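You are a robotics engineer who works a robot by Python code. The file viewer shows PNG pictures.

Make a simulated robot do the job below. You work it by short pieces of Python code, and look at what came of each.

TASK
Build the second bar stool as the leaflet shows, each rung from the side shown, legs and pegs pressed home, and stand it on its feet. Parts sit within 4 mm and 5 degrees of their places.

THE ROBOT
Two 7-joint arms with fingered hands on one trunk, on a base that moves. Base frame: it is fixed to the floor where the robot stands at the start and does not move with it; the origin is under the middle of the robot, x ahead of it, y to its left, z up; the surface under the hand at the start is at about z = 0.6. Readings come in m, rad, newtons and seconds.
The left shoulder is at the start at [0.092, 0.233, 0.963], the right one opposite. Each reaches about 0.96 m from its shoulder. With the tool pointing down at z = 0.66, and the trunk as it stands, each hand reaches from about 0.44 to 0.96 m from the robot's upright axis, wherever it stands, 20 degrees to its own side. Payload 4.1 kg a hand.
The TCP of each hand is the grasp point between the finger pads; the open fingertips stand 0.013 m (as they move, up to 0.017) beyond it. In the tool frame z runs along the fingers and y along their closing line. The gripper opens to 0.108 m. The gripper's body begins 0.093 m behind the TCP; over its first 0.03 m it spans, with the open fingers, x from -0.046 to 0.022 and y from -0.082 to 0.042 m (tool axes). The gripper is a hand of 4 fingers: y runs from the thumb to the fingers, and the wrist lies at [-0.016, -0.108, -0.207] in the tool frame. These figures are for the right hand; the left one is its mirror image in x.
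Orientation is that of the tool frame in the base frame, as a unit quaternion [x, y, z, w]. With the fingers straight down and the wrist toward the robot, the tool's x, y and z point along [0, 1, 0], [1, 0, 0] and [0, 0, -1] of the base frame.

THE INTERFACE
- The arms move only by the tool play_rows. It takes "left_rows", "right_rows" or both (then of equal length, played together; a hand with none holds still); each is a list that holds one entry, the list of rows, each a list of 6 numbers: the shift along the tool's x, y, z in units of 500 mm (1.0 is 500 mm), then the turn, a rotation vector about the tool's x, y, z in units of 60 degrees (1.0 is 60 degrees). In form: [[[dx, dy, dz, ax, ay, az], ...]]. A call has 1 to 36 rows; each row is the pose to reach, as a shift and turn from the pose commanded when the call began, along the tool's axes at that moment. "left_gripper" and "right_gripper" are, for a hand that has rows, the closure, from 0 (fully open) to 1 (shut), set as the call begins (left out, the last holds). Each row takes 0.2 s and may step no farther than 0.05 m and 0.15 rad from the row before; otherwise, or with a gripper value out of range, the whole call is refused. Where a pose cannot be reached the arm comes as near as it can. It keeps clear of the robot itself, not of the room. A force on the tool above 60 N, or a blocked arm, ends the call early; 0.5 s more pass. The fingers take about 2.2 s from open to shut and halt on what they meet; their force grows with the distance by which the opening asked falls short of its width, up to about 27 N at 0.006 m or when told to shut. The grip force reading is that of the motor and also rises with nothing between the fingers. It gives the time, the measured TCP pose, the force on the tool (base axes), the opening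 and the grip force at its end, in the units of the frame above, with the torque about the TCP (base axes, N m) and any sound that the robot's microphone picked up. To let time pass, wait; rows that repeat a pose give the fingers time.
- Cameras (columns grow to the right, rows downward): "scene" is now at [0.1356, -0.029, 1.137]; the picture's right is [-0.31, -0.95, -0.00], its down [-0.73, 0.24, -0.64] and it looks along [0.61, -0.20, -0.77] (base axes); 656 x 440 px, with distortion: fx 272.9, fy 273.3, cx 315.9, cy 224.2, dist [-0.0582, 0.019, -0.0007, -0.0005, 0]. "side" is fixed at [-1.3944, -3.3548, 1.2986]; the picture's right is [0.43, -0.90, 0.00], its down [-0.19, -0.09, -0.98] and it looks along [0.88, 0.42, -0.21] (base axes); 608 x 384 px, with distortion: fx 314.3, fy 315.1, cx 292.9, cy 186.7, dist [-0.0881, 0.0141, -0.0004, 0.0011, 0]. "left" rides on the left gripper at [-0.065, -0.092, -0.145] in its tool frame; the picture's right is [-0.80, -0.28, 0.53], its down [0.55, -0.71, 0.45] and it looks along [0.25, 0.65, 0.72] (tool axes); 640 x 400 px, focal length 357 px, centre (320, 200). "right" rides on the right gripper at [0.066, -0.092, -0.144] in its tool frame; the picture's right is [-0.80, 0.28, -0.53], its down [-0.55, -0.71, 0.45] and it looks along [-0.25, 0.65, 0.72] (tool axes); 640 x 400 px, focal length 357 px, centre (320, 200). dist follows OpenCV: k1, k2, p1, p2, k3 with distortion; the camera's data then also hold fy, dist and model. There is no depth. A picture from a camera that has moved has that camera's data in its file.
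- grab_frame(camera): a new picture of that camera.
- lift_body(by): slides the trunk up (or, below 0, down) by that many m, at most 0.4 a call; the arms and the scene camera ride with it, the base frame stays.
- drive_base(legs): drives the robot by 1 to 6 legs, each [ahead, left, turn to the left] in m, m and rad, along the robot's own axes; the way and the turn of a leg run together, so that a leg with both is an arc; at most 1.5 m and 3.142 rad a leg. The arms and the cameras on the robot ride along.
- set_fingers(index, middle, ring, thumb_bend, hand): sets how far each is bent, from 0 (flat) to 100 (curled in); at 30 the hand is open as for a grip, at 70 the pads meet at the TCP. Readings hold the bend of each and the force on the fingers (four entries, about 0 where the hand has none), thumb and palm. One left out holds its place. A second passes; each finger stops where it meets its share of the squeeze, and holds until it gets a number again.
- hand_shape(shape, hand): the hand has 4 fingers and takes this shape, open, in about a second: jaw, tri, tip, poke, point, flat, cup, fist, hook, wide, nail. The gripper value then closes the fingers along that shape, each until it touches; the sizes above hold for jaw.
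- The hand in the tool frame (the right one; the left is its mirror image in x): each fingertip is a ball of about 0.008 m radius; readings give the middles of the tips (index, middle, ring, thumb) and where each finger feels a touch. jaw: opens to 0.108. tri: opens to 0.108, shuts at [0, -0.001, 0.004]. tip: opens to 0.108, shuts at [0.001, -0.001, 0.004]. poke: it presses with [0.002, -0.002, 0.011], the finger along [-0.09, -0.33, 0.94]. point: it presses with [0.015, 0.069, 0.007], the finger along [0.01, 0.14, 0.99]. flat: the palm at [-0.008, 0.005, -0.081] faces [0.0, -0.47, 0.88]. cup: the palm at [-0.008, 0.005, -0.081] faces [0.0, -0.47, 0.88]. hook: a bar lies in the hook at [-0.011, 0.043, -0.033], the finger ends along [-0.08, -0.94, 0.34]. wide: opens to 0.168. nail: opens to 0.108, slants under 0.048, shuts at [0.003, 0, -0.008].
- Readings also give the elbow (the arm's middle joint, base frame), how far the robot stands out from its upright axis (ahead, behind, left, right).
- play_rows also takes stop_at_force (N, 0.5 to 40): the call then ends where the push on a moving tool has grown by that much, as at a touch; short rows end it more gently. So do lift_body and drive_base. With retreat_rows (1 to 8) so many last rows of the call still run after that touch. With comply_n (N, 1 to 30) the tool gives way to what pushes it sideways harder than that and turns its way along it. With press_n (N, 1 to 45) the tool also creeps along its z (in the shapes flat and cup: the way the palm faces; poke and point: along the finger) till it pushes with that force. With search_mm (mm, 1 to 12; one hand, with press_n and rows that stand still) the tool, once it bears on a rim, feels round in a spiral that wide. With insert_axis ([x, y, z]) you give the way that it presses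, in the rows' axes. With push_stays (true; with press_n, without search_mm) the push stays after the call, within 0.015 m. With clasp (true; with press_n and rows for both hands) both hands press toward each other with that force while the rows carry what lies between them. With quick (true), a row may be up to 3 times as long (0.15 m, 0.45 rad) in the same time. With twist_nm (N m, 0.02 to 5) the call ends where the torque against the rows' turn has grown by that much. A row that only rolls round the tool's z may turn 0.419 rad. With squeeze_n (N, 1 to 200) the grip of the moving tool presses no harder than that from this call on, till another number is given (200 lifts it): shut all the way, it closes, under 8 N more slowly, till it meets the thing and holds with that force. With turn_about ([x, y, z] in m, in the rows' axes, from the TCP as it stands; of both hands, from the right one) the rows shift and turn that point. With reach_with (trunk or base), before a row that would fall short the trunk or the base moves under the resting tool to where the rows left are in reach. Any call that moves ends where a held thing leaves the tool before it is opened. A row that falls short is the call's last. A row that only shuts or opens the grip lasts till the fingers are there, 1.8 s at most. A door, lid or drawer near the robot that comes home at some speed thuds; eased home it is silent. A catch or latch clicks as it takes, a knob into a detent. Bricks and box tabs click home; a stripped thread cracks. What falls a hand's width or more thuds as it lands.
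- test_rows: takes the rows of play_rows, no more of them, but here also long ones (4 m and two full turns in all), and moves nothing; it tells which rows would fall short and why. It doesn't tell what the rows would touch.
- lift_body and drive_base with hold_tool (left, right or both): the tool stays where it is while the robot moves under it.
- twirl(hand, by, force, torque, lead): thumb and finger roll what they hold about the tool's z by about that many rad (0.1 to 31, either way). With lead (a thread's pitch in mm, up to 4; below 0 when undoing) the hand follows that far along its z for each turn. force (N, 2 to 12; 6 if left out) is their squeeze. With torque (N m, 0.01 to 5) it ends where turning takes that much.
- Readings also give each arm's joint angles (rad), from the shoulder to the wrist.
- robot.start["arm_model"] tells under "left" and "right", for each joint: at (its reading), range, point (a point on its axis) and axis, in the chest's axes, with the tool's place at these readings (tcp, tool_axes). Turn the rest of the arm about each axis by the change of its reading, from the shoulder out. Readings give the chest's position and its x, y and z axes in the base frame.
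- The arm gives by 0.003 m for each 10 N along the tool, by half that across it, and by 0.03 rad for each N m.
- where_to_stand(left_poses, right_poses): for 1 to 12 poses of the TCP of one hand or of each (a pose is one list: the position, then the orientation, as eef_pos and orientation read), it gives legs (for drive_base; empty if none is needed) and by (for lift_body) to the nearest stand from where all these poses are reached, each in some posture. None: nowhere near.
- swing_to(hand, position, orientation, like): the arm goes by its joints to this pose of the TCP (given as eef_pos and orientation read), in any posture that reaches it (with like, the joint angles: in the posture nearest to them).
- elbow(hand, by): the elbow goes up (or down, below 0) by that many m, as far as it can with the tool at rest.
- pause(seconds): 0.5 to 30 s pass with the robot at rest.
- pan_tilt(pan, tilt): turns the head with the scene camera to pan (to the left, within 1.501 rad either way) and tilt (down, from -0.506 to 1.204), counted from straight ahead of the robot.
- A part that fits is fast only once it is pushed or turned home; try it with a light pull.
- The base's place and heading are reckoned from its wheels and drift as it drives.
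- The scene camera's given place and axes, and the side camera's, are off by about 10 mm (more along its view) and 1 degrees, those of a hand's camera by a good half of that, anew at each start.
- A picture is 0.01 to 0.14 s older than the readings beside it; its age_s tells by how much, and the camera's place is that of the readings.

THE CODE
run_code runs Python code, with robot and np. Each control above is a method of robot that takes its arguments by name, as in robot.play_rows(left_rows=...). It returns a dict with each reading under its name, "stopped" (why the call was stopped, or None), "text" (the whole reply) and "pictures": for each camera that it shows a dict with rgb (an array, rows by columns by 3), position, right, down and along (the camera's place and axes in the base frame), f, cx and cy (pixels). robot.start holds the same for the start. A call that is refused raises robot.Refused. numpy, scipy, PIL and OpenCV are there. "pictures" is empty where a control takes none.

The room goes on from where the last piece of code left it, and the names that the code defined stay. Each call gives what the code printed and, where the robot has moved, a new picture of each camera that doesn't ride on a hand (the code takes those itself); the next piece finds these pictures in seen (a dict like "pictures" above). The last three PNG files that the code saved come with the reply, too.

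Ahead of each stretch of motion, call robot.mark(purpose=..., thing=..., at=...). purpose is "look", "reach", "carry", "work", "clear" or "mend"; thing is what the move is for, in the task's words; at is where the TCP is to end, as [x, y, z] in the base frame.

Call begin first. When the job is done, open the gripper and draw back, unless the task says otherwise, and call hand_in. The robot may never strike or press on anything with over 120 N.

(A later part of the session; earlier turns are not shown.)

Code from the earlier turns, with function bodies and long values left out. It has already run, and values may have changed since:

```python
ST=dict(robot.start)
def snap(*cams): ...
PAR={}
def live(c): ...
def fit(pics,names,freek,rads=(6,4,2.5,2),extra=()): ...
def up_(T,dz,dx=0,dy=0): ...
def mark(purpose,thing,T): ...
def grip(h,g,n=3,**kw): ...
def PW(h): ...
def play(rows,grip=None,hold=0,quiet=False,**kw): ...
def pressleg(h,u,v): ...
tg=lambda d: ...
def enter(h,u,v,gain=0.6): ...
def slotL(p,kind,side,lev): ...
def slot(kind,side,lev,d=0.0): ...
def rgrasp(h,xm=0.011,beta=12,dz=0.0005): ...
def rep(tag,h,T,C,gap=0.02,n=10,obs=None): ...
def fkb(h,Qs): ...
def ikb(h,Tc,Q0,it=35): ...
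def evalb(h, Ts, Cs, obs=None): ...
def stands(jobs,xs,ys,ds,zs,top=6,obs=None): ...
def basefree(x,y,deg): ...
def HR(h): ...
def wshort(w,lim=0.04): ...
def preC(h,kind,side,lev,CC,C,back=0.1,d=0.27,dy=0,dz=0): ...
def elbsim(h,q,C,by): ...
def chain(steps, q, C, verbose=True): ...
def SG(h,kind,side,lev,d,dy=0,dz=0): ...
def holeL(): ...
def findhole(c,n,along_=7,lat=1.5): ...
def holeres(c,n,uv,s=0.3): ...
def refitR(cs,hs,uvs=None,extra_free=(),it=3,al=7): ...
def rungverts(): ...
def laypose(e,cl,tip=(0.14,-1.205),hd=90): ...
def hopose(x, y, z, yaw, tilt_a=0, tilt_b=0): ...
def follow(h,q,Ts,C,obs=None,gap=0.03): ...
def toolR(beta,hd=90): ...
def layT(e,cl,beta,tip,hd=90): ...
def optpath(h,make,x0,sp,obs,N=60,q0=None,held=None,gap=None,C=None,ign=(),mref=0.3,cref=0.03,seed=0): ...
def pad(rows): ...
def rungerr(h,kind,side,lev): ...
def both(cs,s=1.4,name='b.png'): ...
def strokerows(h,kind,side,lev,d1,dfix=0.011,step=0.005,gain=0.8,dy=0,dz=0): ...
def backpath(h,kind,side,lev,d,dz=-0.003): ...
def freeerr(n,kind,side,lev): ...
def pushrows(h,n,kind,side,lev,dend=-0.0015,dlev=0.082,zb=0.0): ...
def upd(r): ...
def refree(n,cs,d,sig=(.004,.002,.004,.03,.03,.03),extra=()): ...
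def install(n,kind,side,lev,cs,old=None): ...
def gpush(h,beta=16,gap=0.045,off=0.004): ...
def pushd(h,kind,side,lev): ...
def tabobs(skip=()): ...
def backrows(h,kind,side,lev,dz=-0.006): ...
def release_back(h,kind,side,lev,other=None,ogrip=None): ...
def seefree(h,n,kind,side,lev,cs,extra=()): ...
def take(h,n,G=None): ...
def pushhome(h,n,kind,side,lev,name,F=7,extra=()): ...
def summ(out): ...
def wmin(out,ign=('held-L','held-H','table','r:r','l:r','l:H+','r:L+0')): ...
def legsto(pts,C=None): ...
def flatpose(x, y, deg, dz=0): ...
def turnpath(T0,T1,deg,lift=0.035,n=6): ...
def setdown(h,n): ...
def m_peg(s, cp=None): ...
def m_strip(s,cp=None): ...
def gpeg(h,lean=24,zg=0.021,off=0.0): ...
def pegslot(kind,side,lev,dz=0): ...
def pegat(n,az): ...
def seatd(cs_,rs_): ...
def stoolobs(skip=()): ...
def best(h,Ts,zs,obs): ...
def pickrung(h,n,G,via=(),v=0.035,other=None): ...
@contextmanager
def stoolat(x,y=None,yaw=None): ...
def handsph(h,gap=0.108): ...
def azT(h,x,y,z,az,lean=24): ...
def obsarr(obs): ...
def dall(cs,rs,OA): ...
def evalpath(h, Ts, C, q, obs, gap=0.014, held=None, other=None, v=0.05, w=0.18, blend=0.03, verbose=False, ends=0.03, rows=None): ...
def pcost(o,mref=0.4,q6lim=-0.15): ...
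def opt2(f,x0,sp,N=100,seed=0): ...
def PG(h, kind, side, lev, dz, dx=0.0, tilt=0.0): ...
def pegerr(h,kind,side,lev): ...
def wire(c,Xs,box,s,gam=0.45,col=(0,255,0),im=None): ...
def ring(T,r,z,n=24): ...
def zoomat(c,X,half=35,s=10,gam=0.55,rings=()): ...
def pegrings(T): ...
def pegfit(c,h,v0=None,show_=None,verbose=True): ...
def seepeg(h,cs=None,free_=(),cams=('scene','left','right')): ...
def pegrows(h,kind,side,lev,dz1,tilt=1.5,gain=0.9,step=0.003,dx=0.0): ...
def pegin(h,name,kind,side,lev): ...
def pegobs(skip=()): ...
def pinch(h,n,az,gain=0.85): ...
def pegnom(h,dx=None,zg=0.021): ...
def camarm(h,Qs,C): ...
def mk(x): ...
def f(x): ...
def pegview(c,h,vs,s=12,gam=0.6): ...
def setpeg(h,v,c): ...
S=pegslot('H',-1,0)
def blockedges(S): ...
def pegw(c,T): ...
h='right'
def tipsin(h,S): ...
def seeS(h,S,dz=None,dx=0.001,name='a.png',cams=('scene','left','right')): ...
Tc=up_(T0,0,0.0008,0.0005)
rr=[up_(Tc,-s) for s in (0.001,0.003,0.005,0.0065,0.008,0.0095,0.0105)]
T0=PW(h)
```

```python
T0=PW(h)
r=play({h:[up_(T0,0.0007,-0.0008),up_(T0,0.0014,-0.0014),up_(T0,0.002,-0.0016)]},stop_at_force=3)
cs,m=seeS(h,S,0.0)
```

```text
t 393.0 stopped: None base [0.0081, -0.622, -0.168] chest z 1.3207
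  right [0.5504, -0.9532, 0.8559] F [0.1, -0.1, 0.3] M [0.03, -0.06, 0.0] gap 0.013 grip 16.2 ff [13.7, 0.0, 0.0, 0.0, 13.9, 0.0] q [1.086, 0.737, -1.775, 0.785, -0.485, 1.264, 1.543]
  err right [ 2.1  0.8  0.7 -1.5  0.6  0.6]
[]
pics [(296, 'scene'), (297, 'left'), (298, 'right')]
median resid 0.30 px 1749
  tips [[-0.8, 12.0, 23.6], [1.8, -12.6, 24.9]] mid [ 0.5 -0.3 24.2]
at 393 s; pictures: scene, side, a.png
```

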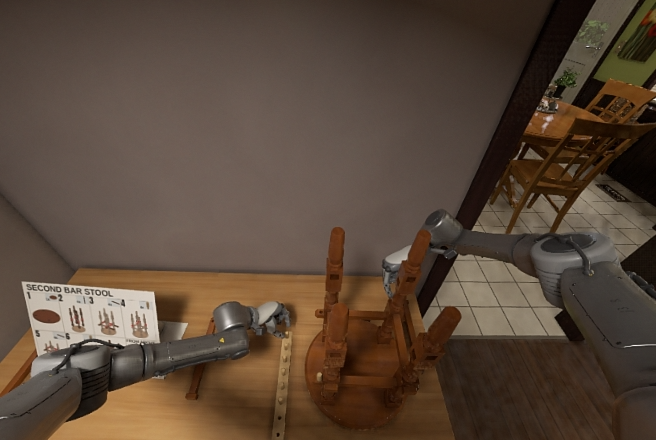

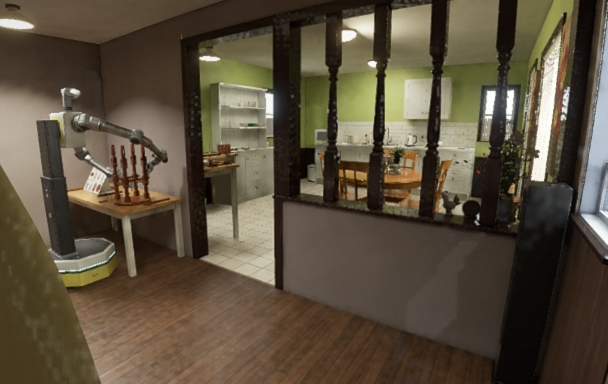

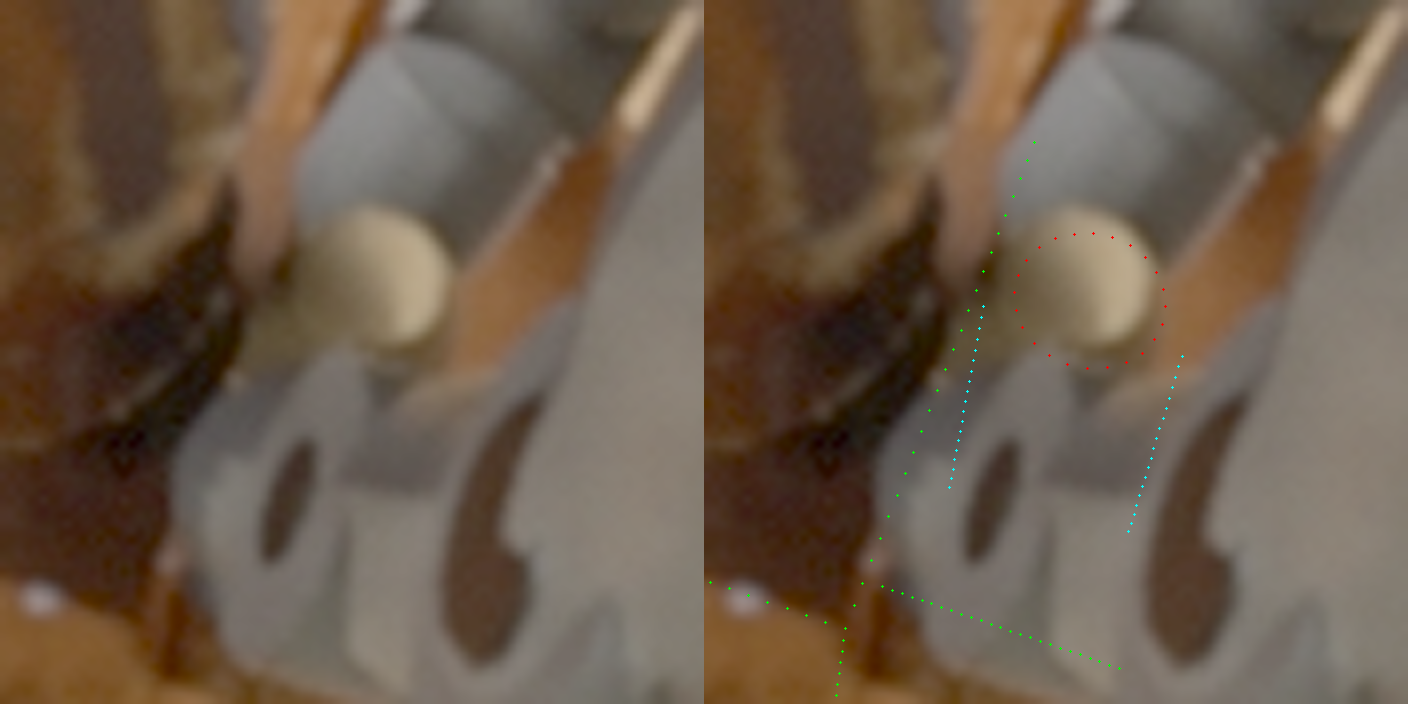

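```python
T0=PW(h)
r=play({h:[up_(T0,0.0007,0.0003),up_(T0,0.0014,0.0006),up_(T0,0.002,0.0008)]},stop_at_force=2.5,hold=2)
print(r['text'].count('mean'),[l for l in r['text'].split('\n') if 'mean' in l])
cs,m=seeS(h,S,0.0)
```

```text
t 395.3 stopped: None base [0.0081, -0.622, -0.168] chest z 1.3214
  right [0.5512, -0.9519, 0.8576] F [-0.6, -0.8, -1.9] M [-0.01, -0.02, 0.01] gap 0.0123 grip 16.1 ff [12.3, 0.1, 0.0, 0.0, 13.0, 0.0] q [1.089, 0.738, -1.775, 0.789, -0.487, 1.262, 1.546]
  err right [ 0.6 -0.2  0.2 -1.3  0.4  0.6]
['left_mean force: [-0.18, 0.04, 0.25]', 'right_mean force: [-0.61, -0.5, -0.34]']
2 ['left_mean force: [-0.18, 0.04, 0.25]', 'right_mean force: [-0.61, -0.5, -0.34]']
pics [(299, 'scene'), (300, 'left'), (301, 'right')]
median resid 0.32 px 1738
  tips [[-0.1, 12.3, 24.8], [2.6, -12.3, 26.1]] mid [ 1.3 -0.  25.4]
at 395 s; pictures: scene, side, a.png
```

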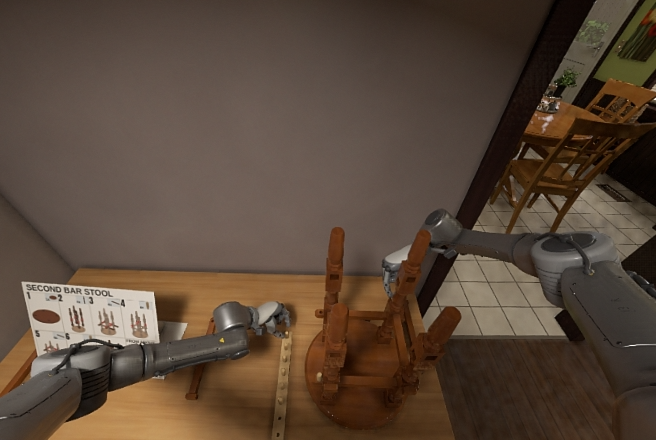

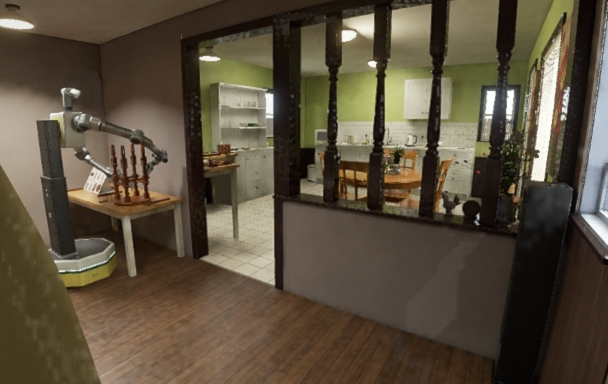

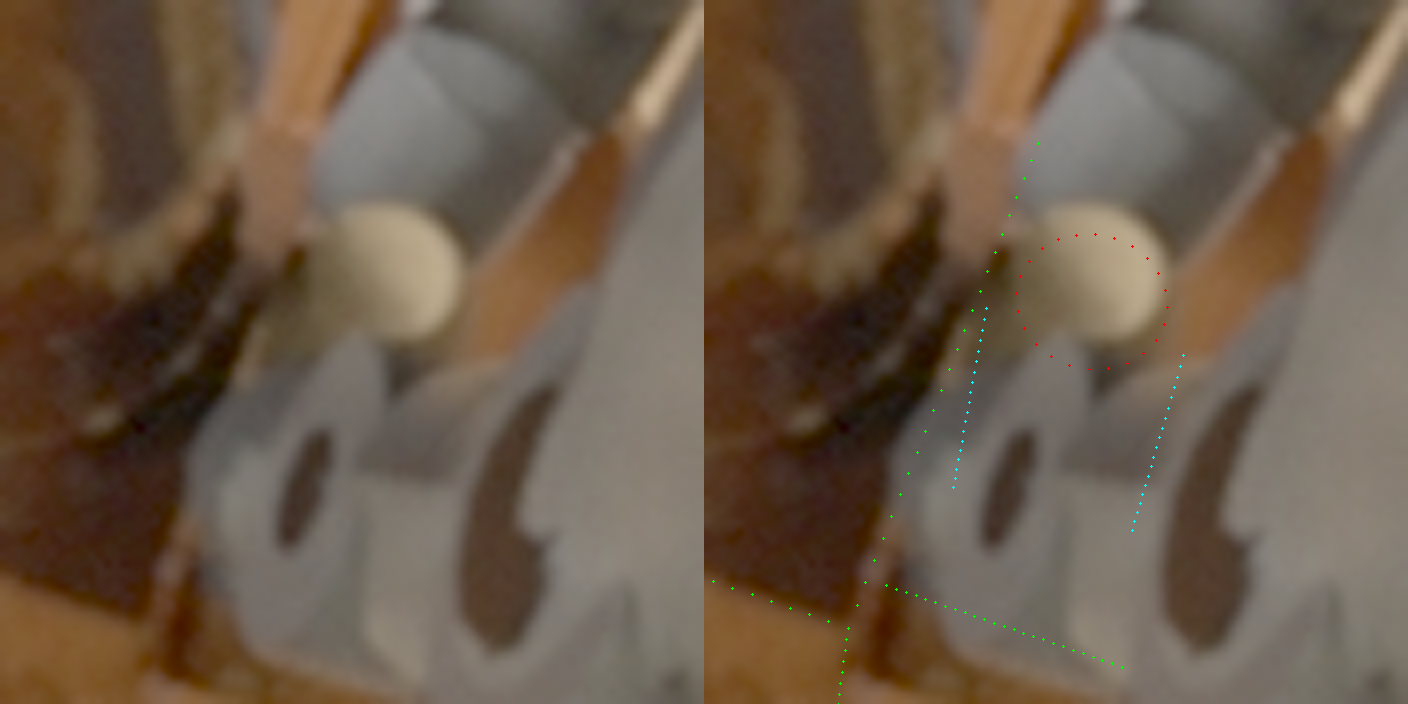

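```python
print(PAR['leg'])
T0=PW(h)
r=play({h:[up_(T0,0.0005*i,0.00015*i) for i in range(1,7)]},stop_at_force=2.2)
print([l for l in r['text'].split('\n') if 'mean' in l])
cs,m=seeS(h,S,0.0)
```

```text
[0.0394 0.0209 0.0233 0.049  0.1267 0.212  0.1747 0.1513 0.1874 0.0207]
t 397.2 stopped: stopped in row 6 (right hand): the force on the tool changed by as much as was asked; the commanded pose now lies on the row's line, as far along as the tool got base [0.0081, -0.622, -0.168] chest z 1.3213
  right [0.5529, -0.9525, 0.8624] F [-1.6, 0.7, -0.7] M [0.0, 0.02, 0.0] gap 0.0126 grip 15.4 ff [13.8, 0.0, 0.1, 0.1, 14.2, 0.1] q [1.096, 0.738, -1.775, 0.785, -0.485, 1.271, 1.55]
  err right [-0.3  0.3 -2.4 -1.3  0.3  1. ]
["stopped in row 6 (right hand): the force on the tool changed by as much as was asked; the commanded pose now lies on the row's line, as far along as the tool got"]
[]
pics [(302, 'scene'), (303, 'left'), (304, 'right')]
median resid 0.32 px 1627
  tips [[1.5, 13.0, 30.2], [4.1, -11.6, 31.5]] mid [ 2.8  0.7 30.9]
at 397 s; pictures: scene, side, a.png
```

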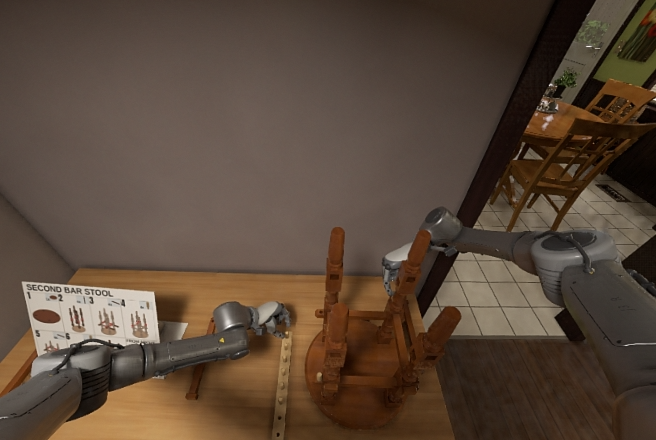

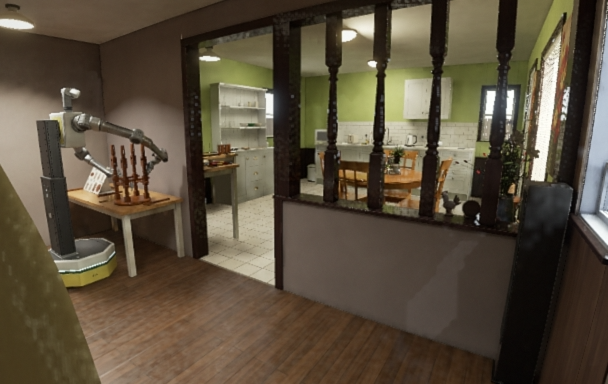

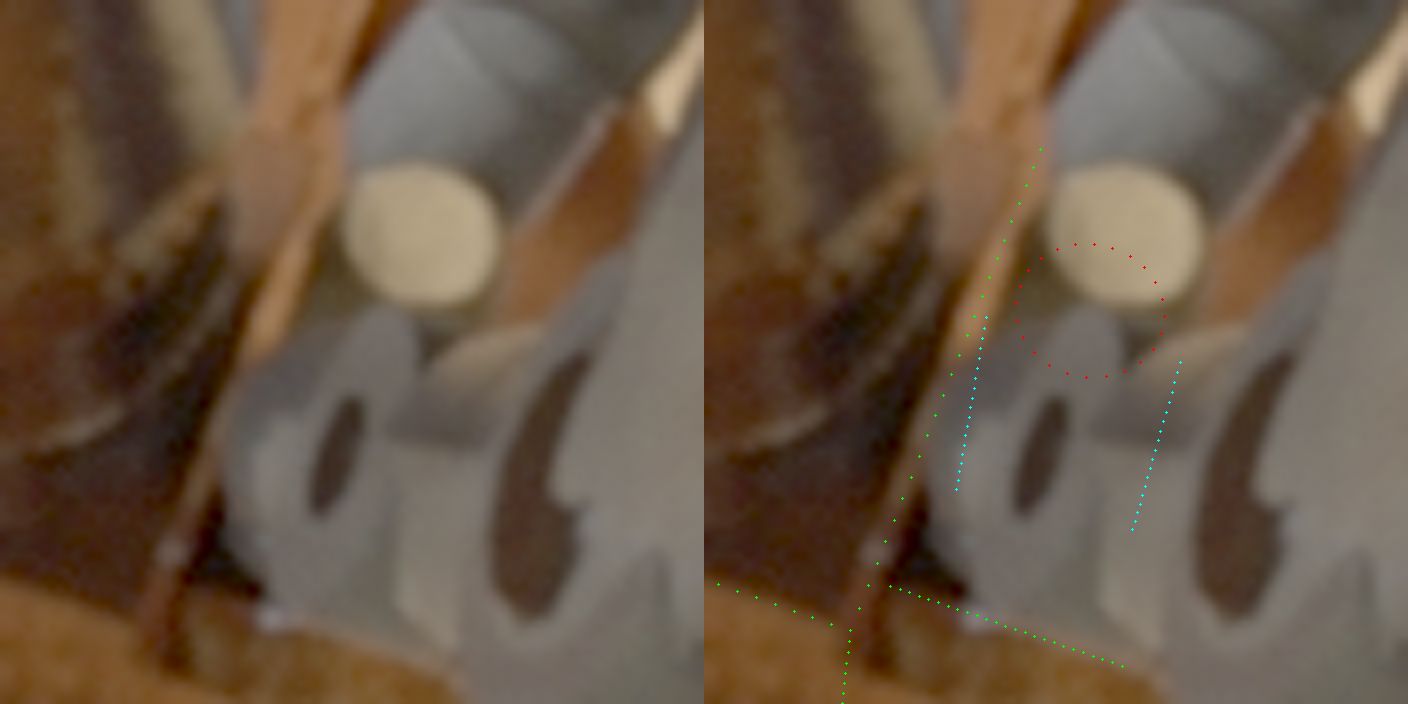

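```python
r=grip(h,0.83,2)
cs,m=seeS(h,S,0.0)
```

```text
t 398.8 stopped: None base [0.0081, -0.622, -0.168] chest z 1.3212
  right [0.5526, -0.9535, 0.8614] F [-0.2, 0.6, -0.7] M [0.02, 0.01, -0.01] gap 0.0182 grip 0.1 ff [0.2, 0.0, 0.1, 0.0, 0.0, 0.1] q [1.093, 0.738, -1.775, 0.784, -0.485, 1.271, 1.548]
  tips [[0.0013, 0.014, 0.004], [-0.0096, -0.0037, -0.0631], [-0.0268, -0.0042, -0.0717], [-0.0001, -0.016, 0.0024]] ['left_mean force: [-0.1, 0.03, -0.13]', 'right_mean force: [-0.07, -0.12, 0.31]']
pics [(305, 'scene'), (306, 'left'), (307, 'right')]
median resid 0.32 px 1654
  tips [[0.3, 15.5, 29.1], [2.1, -14.5, 29.8]] mid [ 1.2  0.5 29.5]
at 399 s; pictures: scene, side, a.png
```

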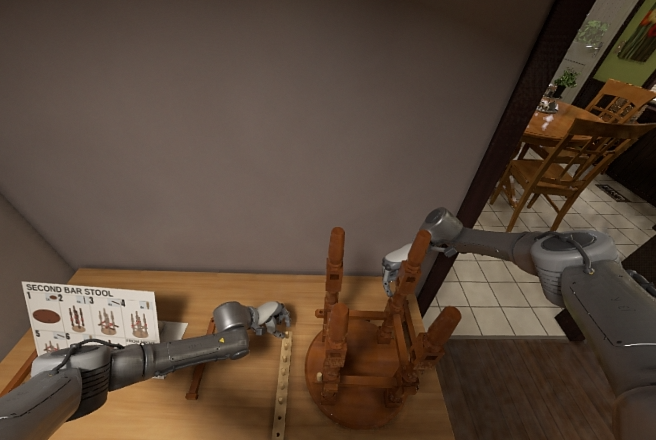

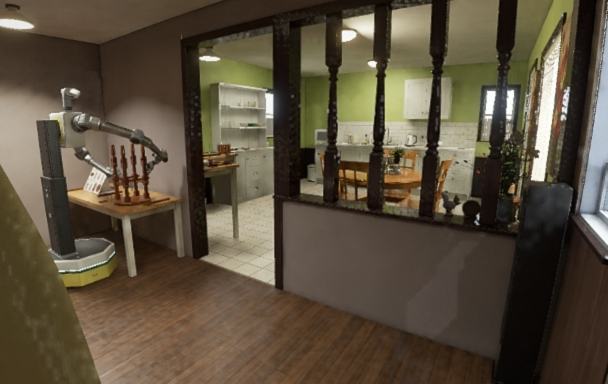

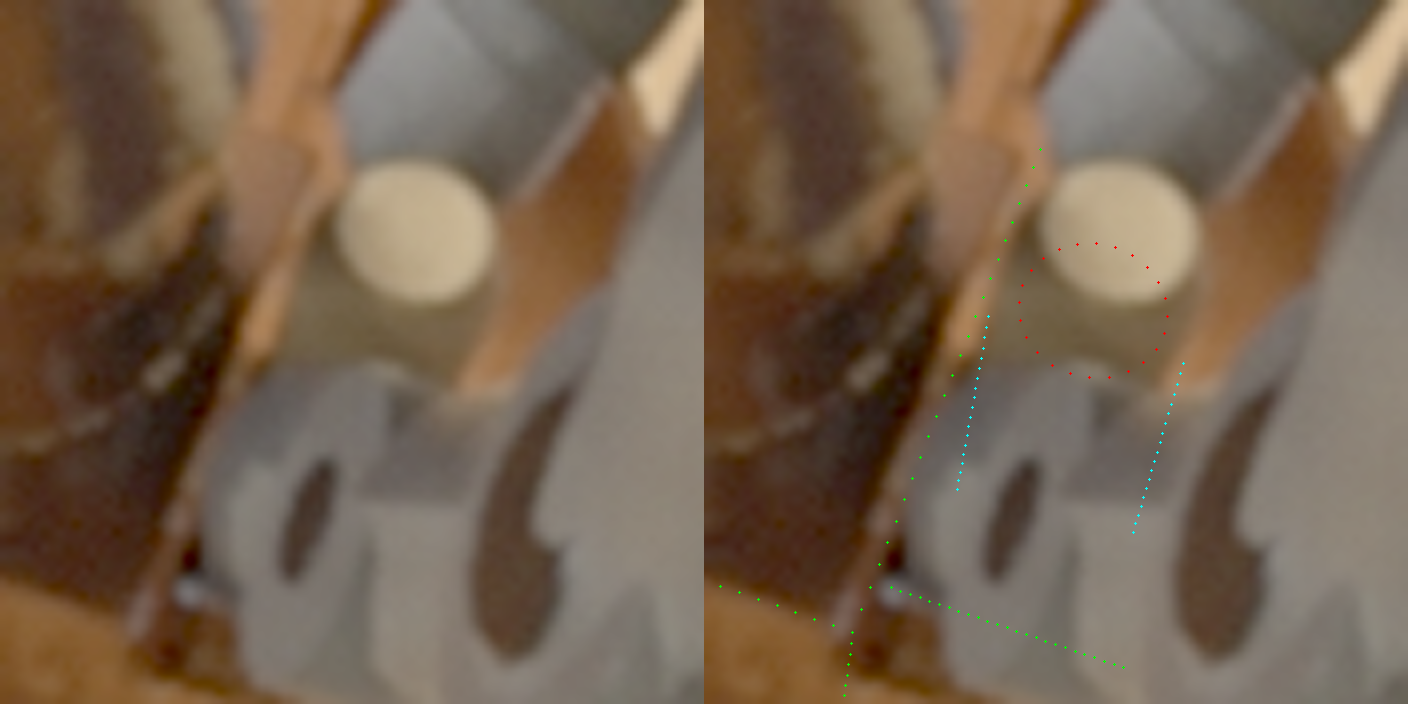

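```python
T0=PW(h); Tc=up_(T0,0.003,0.0003,0.0003)
mark('mend','peg, lifted clear and pressed home again',Tc)
r=play({h:[Tc]},quiet=True)
r=grip(h,1.0,2,squeeze_n=16)
cs,m=seeS(h,S,0.008,name='a.png')
T0=PW(h); r=play({h:[up_(T0,0.003,-0.0003),up_(T0,0.006,-0.0005)]},hold=2)
cs,m=seeS(h,S,0.014,name='b.png')
```

```text
t 400.4 stopped: None base [0.0081, -0.622, -0.168] chest z 1.3212
  right [0.5513, -0.9522, 0.8632] F [0.9, -1.2, 0.4] M [0.01, -0.02, 0.01] gap 0.012 grip 15.9 ff [12.5, 0.1, 0.0, 0.1, 13.0, 0.0] q [1.096, 0.744, -1.773, 0.792, -0.487, 1.267, 1.553]
  tips [[0.0024, 0.011, 0.0045], [-0.0101, -0.0047, -0.0546], [-0.0272, -0.0075, -0.0618], [0.0004, -0.0135, 0.0032]] ['left_mean force: [0.34, 0.03, -0.25]', 'right_mean force: [0.22, 0.11, 0.35]', 'right_touch: [[0.0027, 0.0055, 0.0048], -, -, [0.0001, -0.0069, 0.0032]]']
pics [(308, 'scene'), (309, 'left'), (310, 'right')]
median resid 0.32 px 1655
  tips [[-0.6, 12.8, 31.0], [1.7, -11.7, 31.2]] mid [ 0.5  0.5 31.1]
t 401.8 stopped: None base [0.0081, -0.622, -0.168] chest z 1.3213
  right [0.552, -0.953, 0.8683] F [-0.1, 0.7, 0.0] M [-0.03, -0.02, 0.01] gap 0.0104 grip 15.6 ff [14.4, 0.1, 0.0, 0.0, 14.5, 0.1] q [1.103, 0.754, -1.772, 0.812, -0.49, 1.265, 1.562]
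  err right [-0.2  1.6  0.7 -1.5 -0.6  0.1]
['left_mean force: [0.16, 0.03, -0.08]', 'right_mean force: [-0.06, -0.2, -0.04]', 'heard: pop']
pics [(311, 'scene'), (312, 'left'), (313, 'right')]
median resid 0.32 px 1679
  tips [[1.0, 11.7, 36.1], [1.9, -12.2, 36.7]] mid [ 1.5 -0.3 36.4]
at 402 s; pictures: scene, side, a.png, b.png
```

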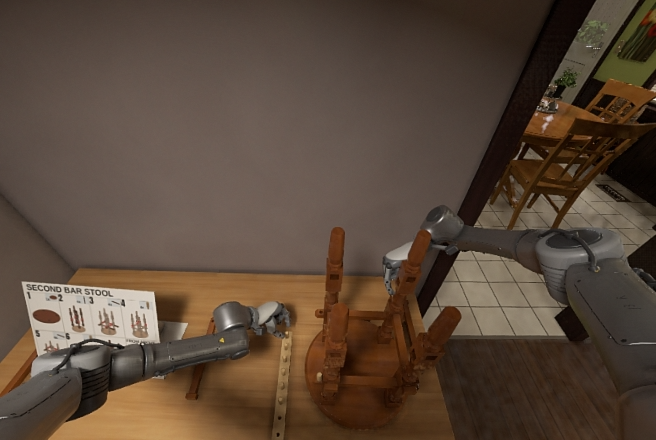

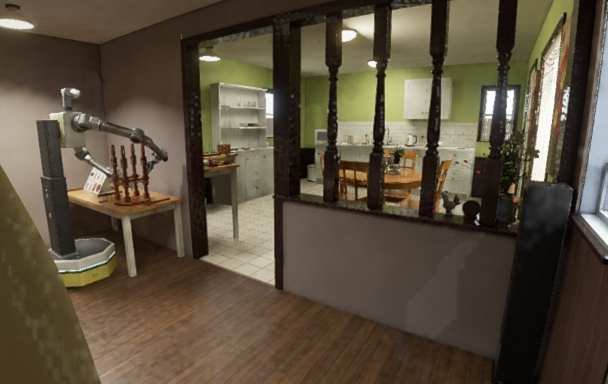

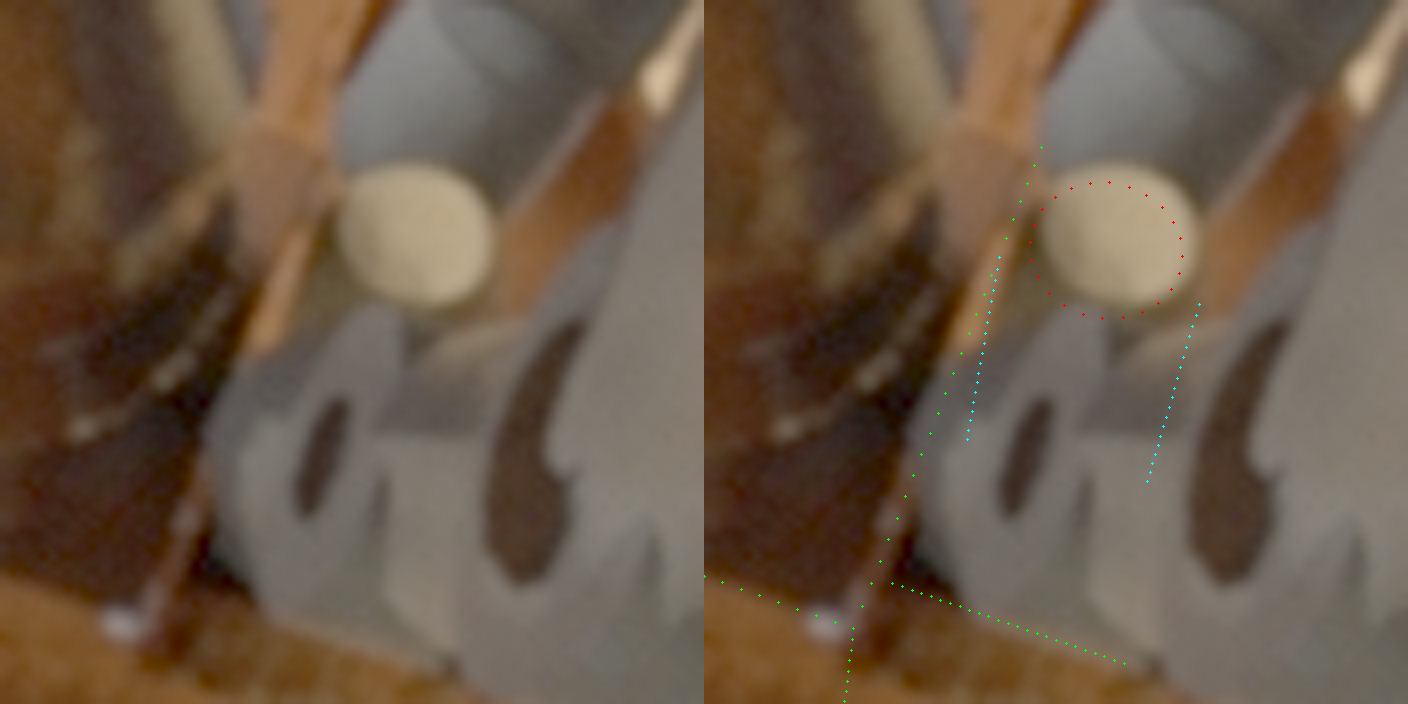

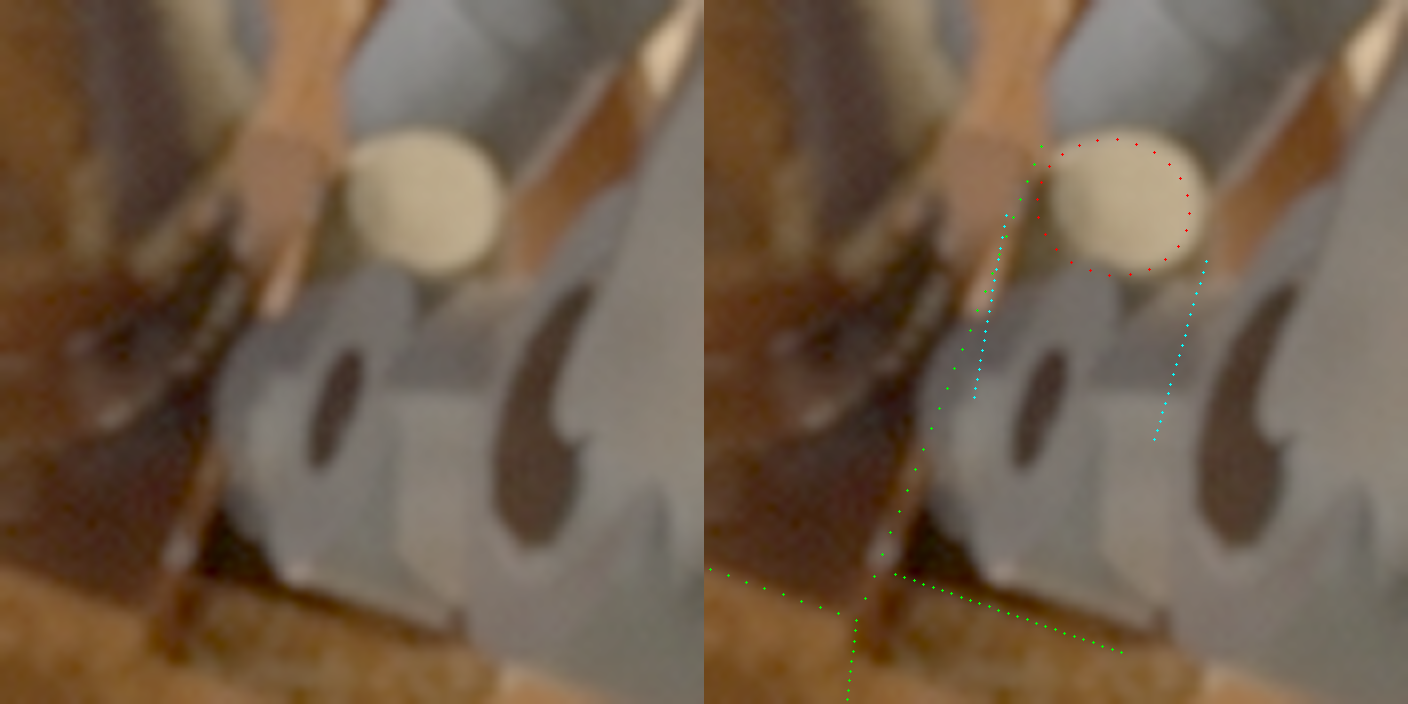

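```python
T0=PW(h)
rr=[up_(T0,-s,dx) for s,dx in ((0.0015,-0.0008),(0.004,-0.0014),(0.0065,-0.0016),(0.009,-0.0018),(0.011,-0.002))]
mark('work','peg home',up_(T0,-0.014))
r=play({h:rr},stop_at_force=5)
cs,m=seeS(h,S,0.006)
```

```text
t 403.2 stopped: None base [0.0081, -0.622, -0.168] chest z 1.3211
  right [0.551, -0.9524, 0.8604] F [-0.1, -0.4, 4.2] M [-0.03, 0.01, -0.03] gap 0.0104 grip 16.1 ff [15.0, 0.1, 0.1, 0.0, 15.4, 0.1] q [1.091, 0.74, -1.772, 0.787, -0.489, 1.267, 1.55]
  err right [-0.3  0.7 -2.9 -1.5 -0.4  0.3]
[]
pics [(314, 'scene'), (315, 'left'), (316, 'right')]
median resid 0.29 px 1762
  tips [[-0.0, 11.8, 27.9], [0.9, -12.2, 28.5]] mid [ 0.5 -0.2 28.2]
at 403 s; pictures: scene, side, a.png
```

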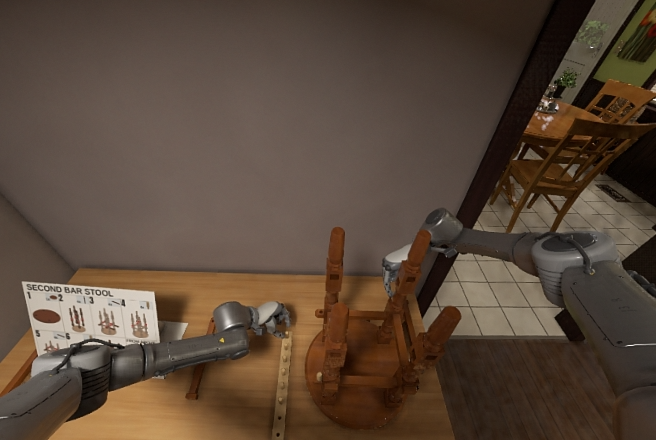

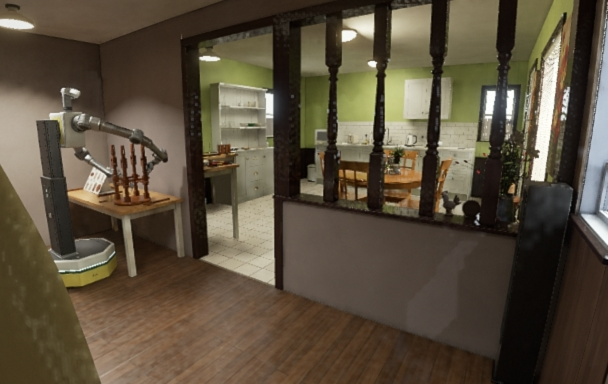

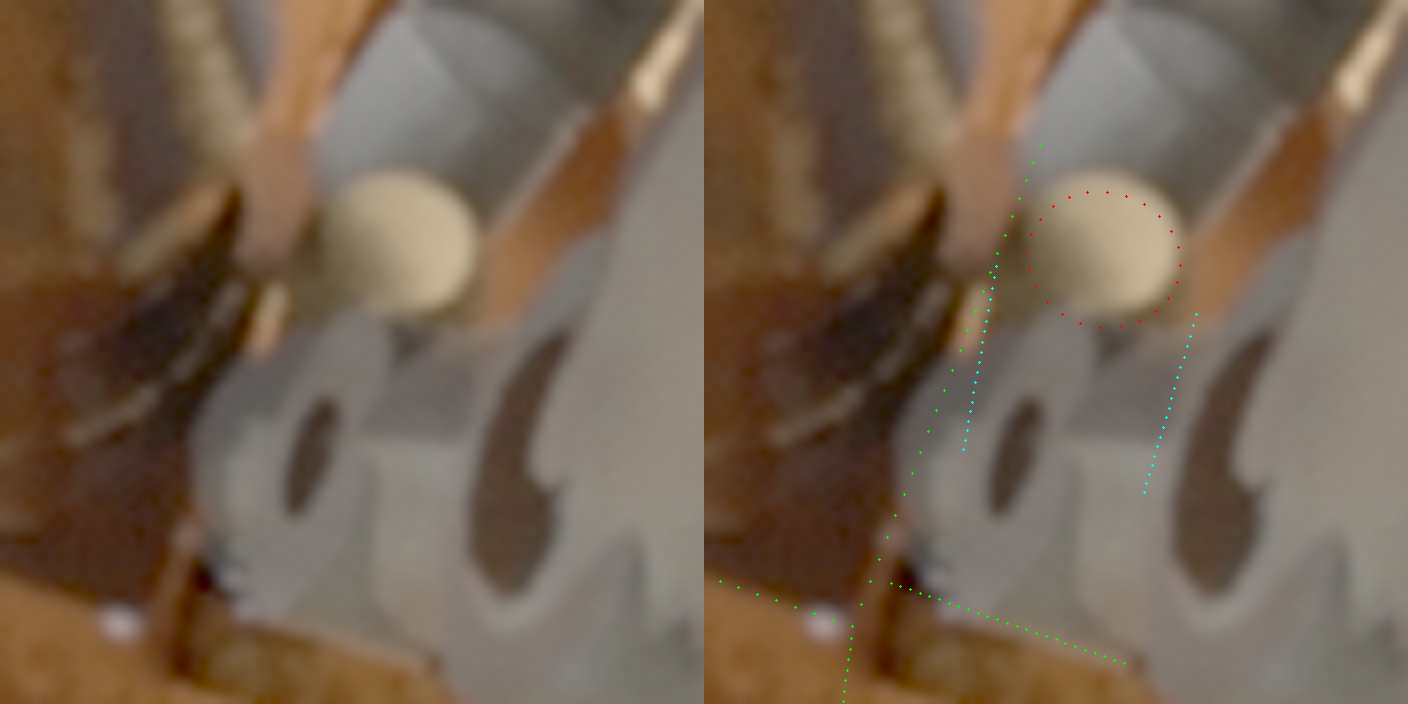

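```python
T0=PW(h)
rr=[up_(T0,-s,-s*0.12) for s in (0.002,0.004,0.006,0.008)]
r=play({h:rr},hold=2)
cs,m=seeS(h,S,0.003)
```

```text
t 404.9 stopped: None base [0.0081, -0.622, -0.168] chest z 1.3214
  right [0.5521, -0.9533, 0.8543] F [-1.4, 0.0, 9.0] M [-0.03, -0.02, 0.0] gap 0.0105 grip 17.0 ff [15.3, 0.0, 0.0, 0.0, 16.2, 0.0] q [1.082, 0.724, -1.773, 0.757, -0.483, 1.276, 1.536]
  err right [-1.5  1.4 -2.  -1.1  1.  -0.5]
['left_mean force: [-0.15, -0.27, 0.01]', 'right_mean force: [-0.38, -0.12, 8.89]', 'heard: snap']
pics [(317, 'scene'), (318, 'left'), (319, 'right')]
median resid 0.32 px 1675
  tips [[-0.1, 11.2, 21.8], [0.9, -12.7, 22.4]] mid [ 0.4 -0.7 22.1]
at 405 s; pictures: scene, side, a.png
```

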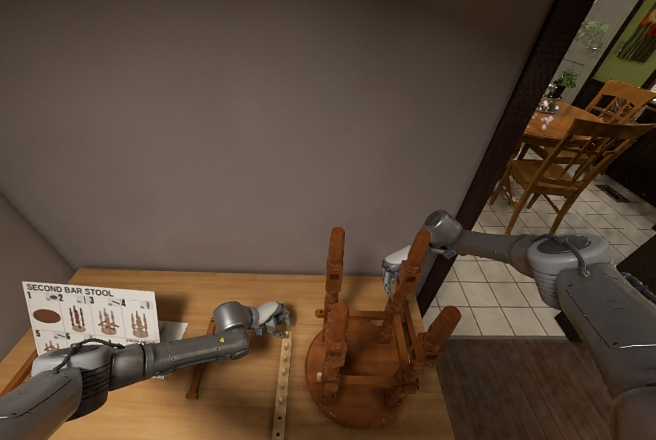

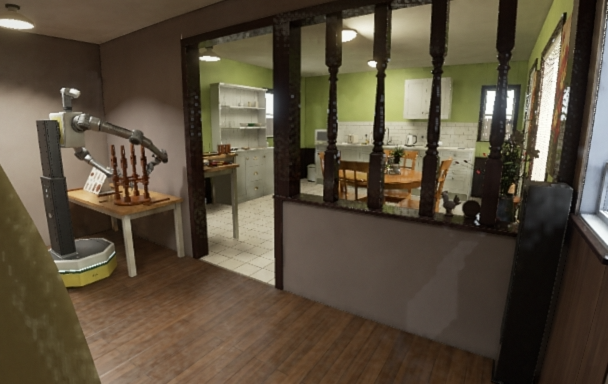

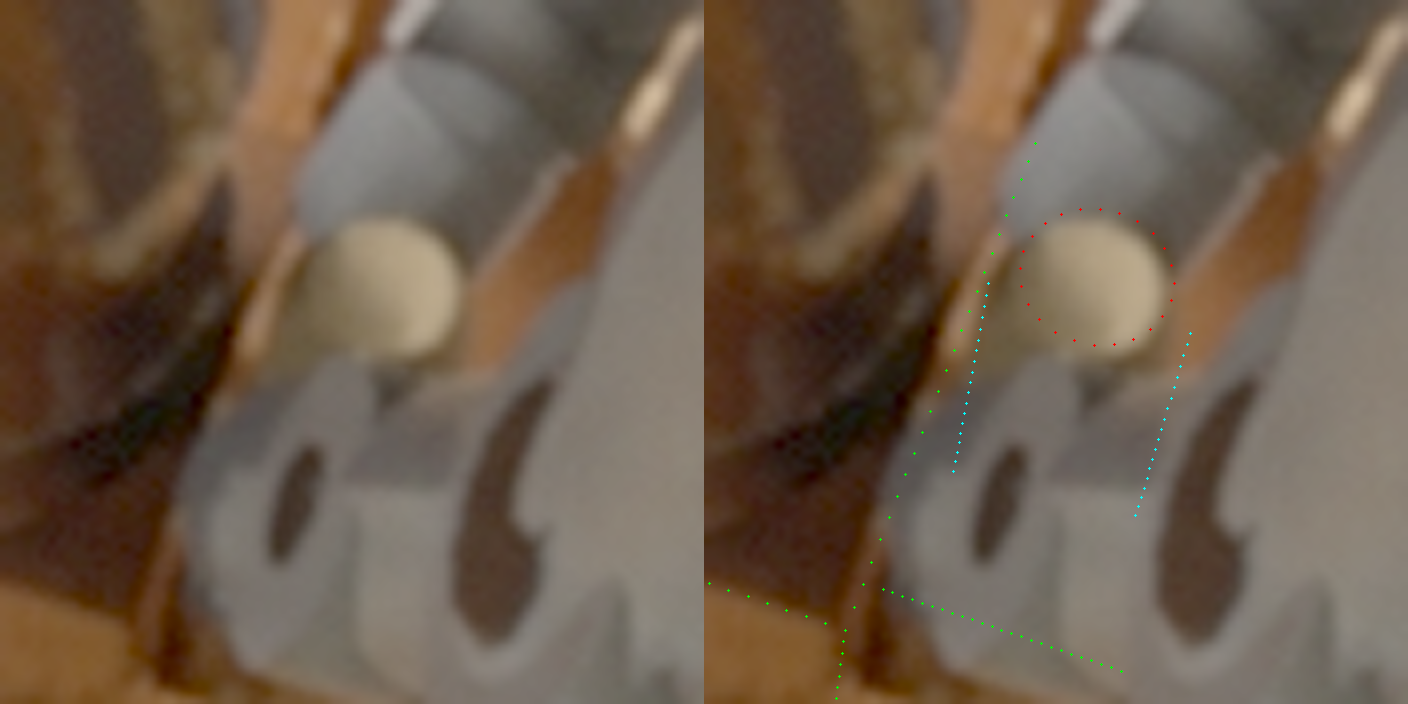

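```python
T0=PW(h)
r=play({h:[up_(T0,-0.0015,-0.0002),up_(T0,-0.003,-0.0005)]},hold=2)
cs,m=seeS(h,S,0.0,name='a.png')
T0=PW(h); d=(ST[h+'_ft_force'][2]-2.0)/2100
mark('work','light pull on the peg',up_(T0,0.002))
r=play({h:[up_(T0,d*0.5,d*0.05),up_(T0,d,d*0.12)]},hold=2)
cs,m=seeS(h,S,0.0,name='b.png')
```

```text
t 406.2 stopped: None base [0.0081, -0.622, -0.168] chest z 1.3208
  right [0.5523, -0.9536, 0.8538] F [-0.1, -2.1, 14.4] M [-0.03, -0.03, 0.0] gap 0.0106 grip 15.7 ff [15.6, 0.0, 0.0, 0.0, 17.5, 0.0] q [1.08, 0.723, -1.773, 0.754, -0.483, 1.276, 1.534]
  err right [-1.4  1.2 -2.6 -0.2  1.1  0.6]
['left_mean force: [0.41, 0.07, 0.28]', 'right_mean force: [-0.54, -1.27, 13.88]']
pics [(320, 'scene'), (321, 'left'), (322, 'right')]
median resid 0.29 px 1736
  tips [[0.0, 11.4, 21.1], [1.0, -12.5, 21.7]] mid [ 0.5 -0.6 21.4]
t 407.6 stopped: None base [0.0081, -0.622, -0.168] chest z 1.321
  right [0.5515, -0.9525, 0.8556] F [1.3, -0.8, 4.7] M [-0.01, 0.02, -0.01] gap 0.0105 grip 15.9 ff [14.4, 0.0, 0.0, 0.0, 16.2, 0.1] q [1.082, 0.728, -1.772, 0.768, -0.487, 1.271, 1.539]
  err right [ 0.9  0.4  3.8  4.  -0.2  0. ]
['left_mean force: [0.12, -0.1, 0.01]', 'right_mean force: [-0.79, -1.29, 4.9]']
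pics [(323, 'scene'), (324, 'left'), (325, 'right')]
median resid 0.31 px 1733
  tips [[-0.2, 11.4, 22.0], [0.8, -12.5, 22.7]] mid [ 0.3 -0.6 22.4]
at 408 s; pictures: scene, side, a.png, b.png
```

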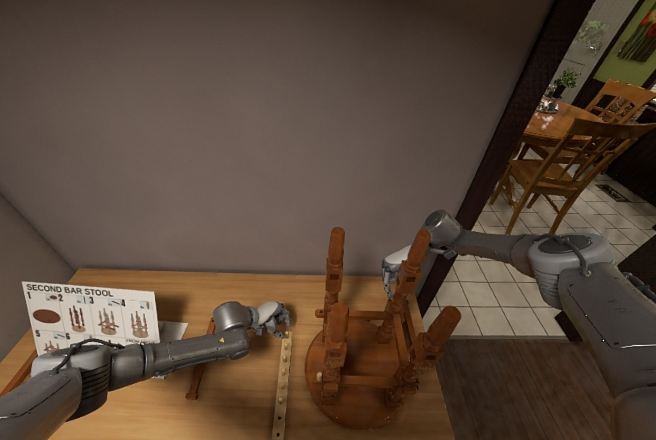

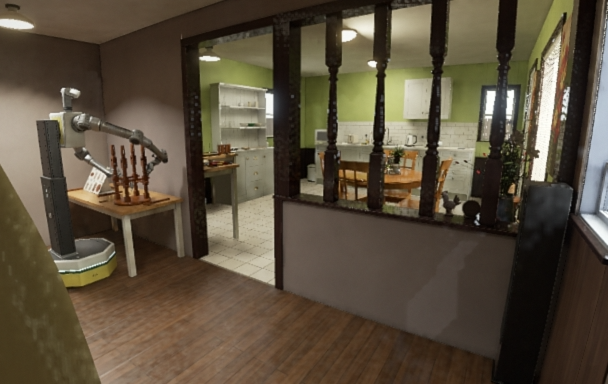

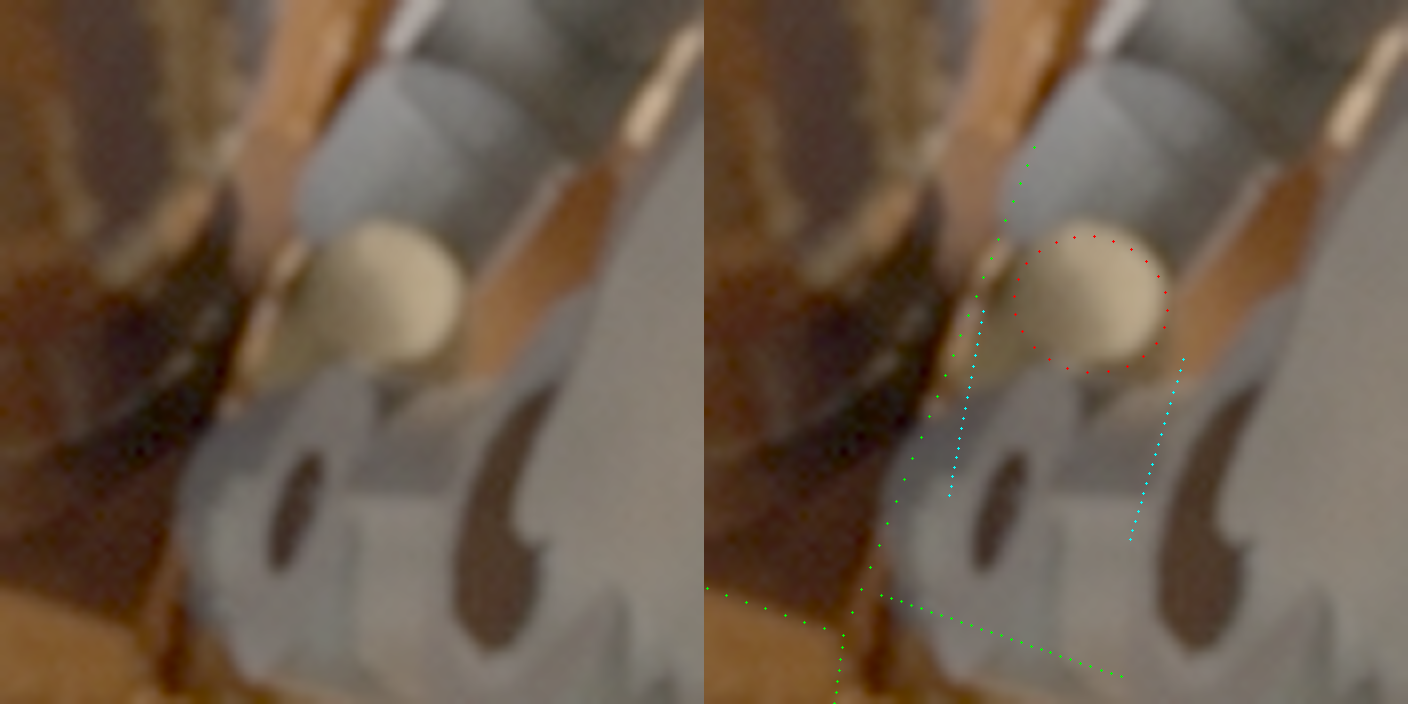

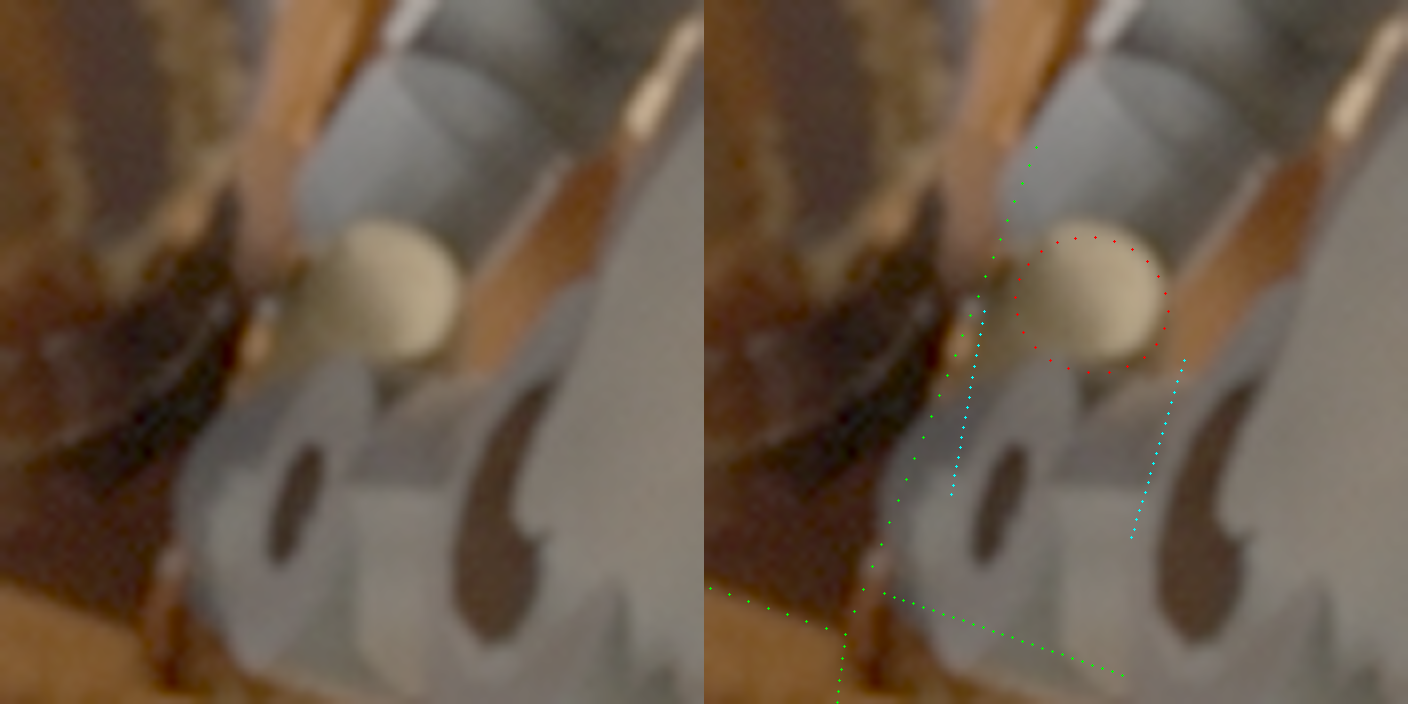

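```python
def meanF(r,h):
    return np.array(r[h+'_mean force'])
def softpull(h,S,Fp=-1.2,step=0.0012,n=5,z0=None):
    for i in range(n):
        T0=PW(h); F=ST.get('_mf',{}).get(h); d=step if F is None or F[2]<1.5 else F[2]/1800
        r=play({h:[up_(T0,d)]},hold=2,quiet=True); F=meanF(r,h); ST['_mf']={h:F}
        cs=snap(h,'scene'); fit(cs,[n_ for n_ in live(cs[0]) if not n_.startswith('h_')],[],(3,2,2)); m=tipsin(h,S); print(' step %.1f F'%(d*1000),F,[l for l in r['text'].split('\n') if 'heard' in l])
        if F[2]<Fp or m[2]>z0+0.0042: break
    return F,m
ST['_mf']={h:np.array([0,0,4.9])}
F,m=softpull(h,S,z0=0.0224)
cs,m=seeS(h,S,0.0)
```

```text
pics [(326, 'right'), (327, 'scene')]
median resid 0.31 px 1481
  tips [[-1.2, 11.4, 23.5], [-0.2, -12.5, 24.1]] mid [-0.7 -0.6 23.8]
 step 2.7 F [ 0.09 -0.87 -1.75] []
pics [(328, 'scene'), (329, 'left'), (330, 'right')]
median resid 0.32 px 1721
  tips [[-1.2, 11.4, 23.5], [-0.2, -12.5, 24.1]] mid [-0.7 -0.6 23.8]
at 409 s; pictures: scene, side, a.png
```

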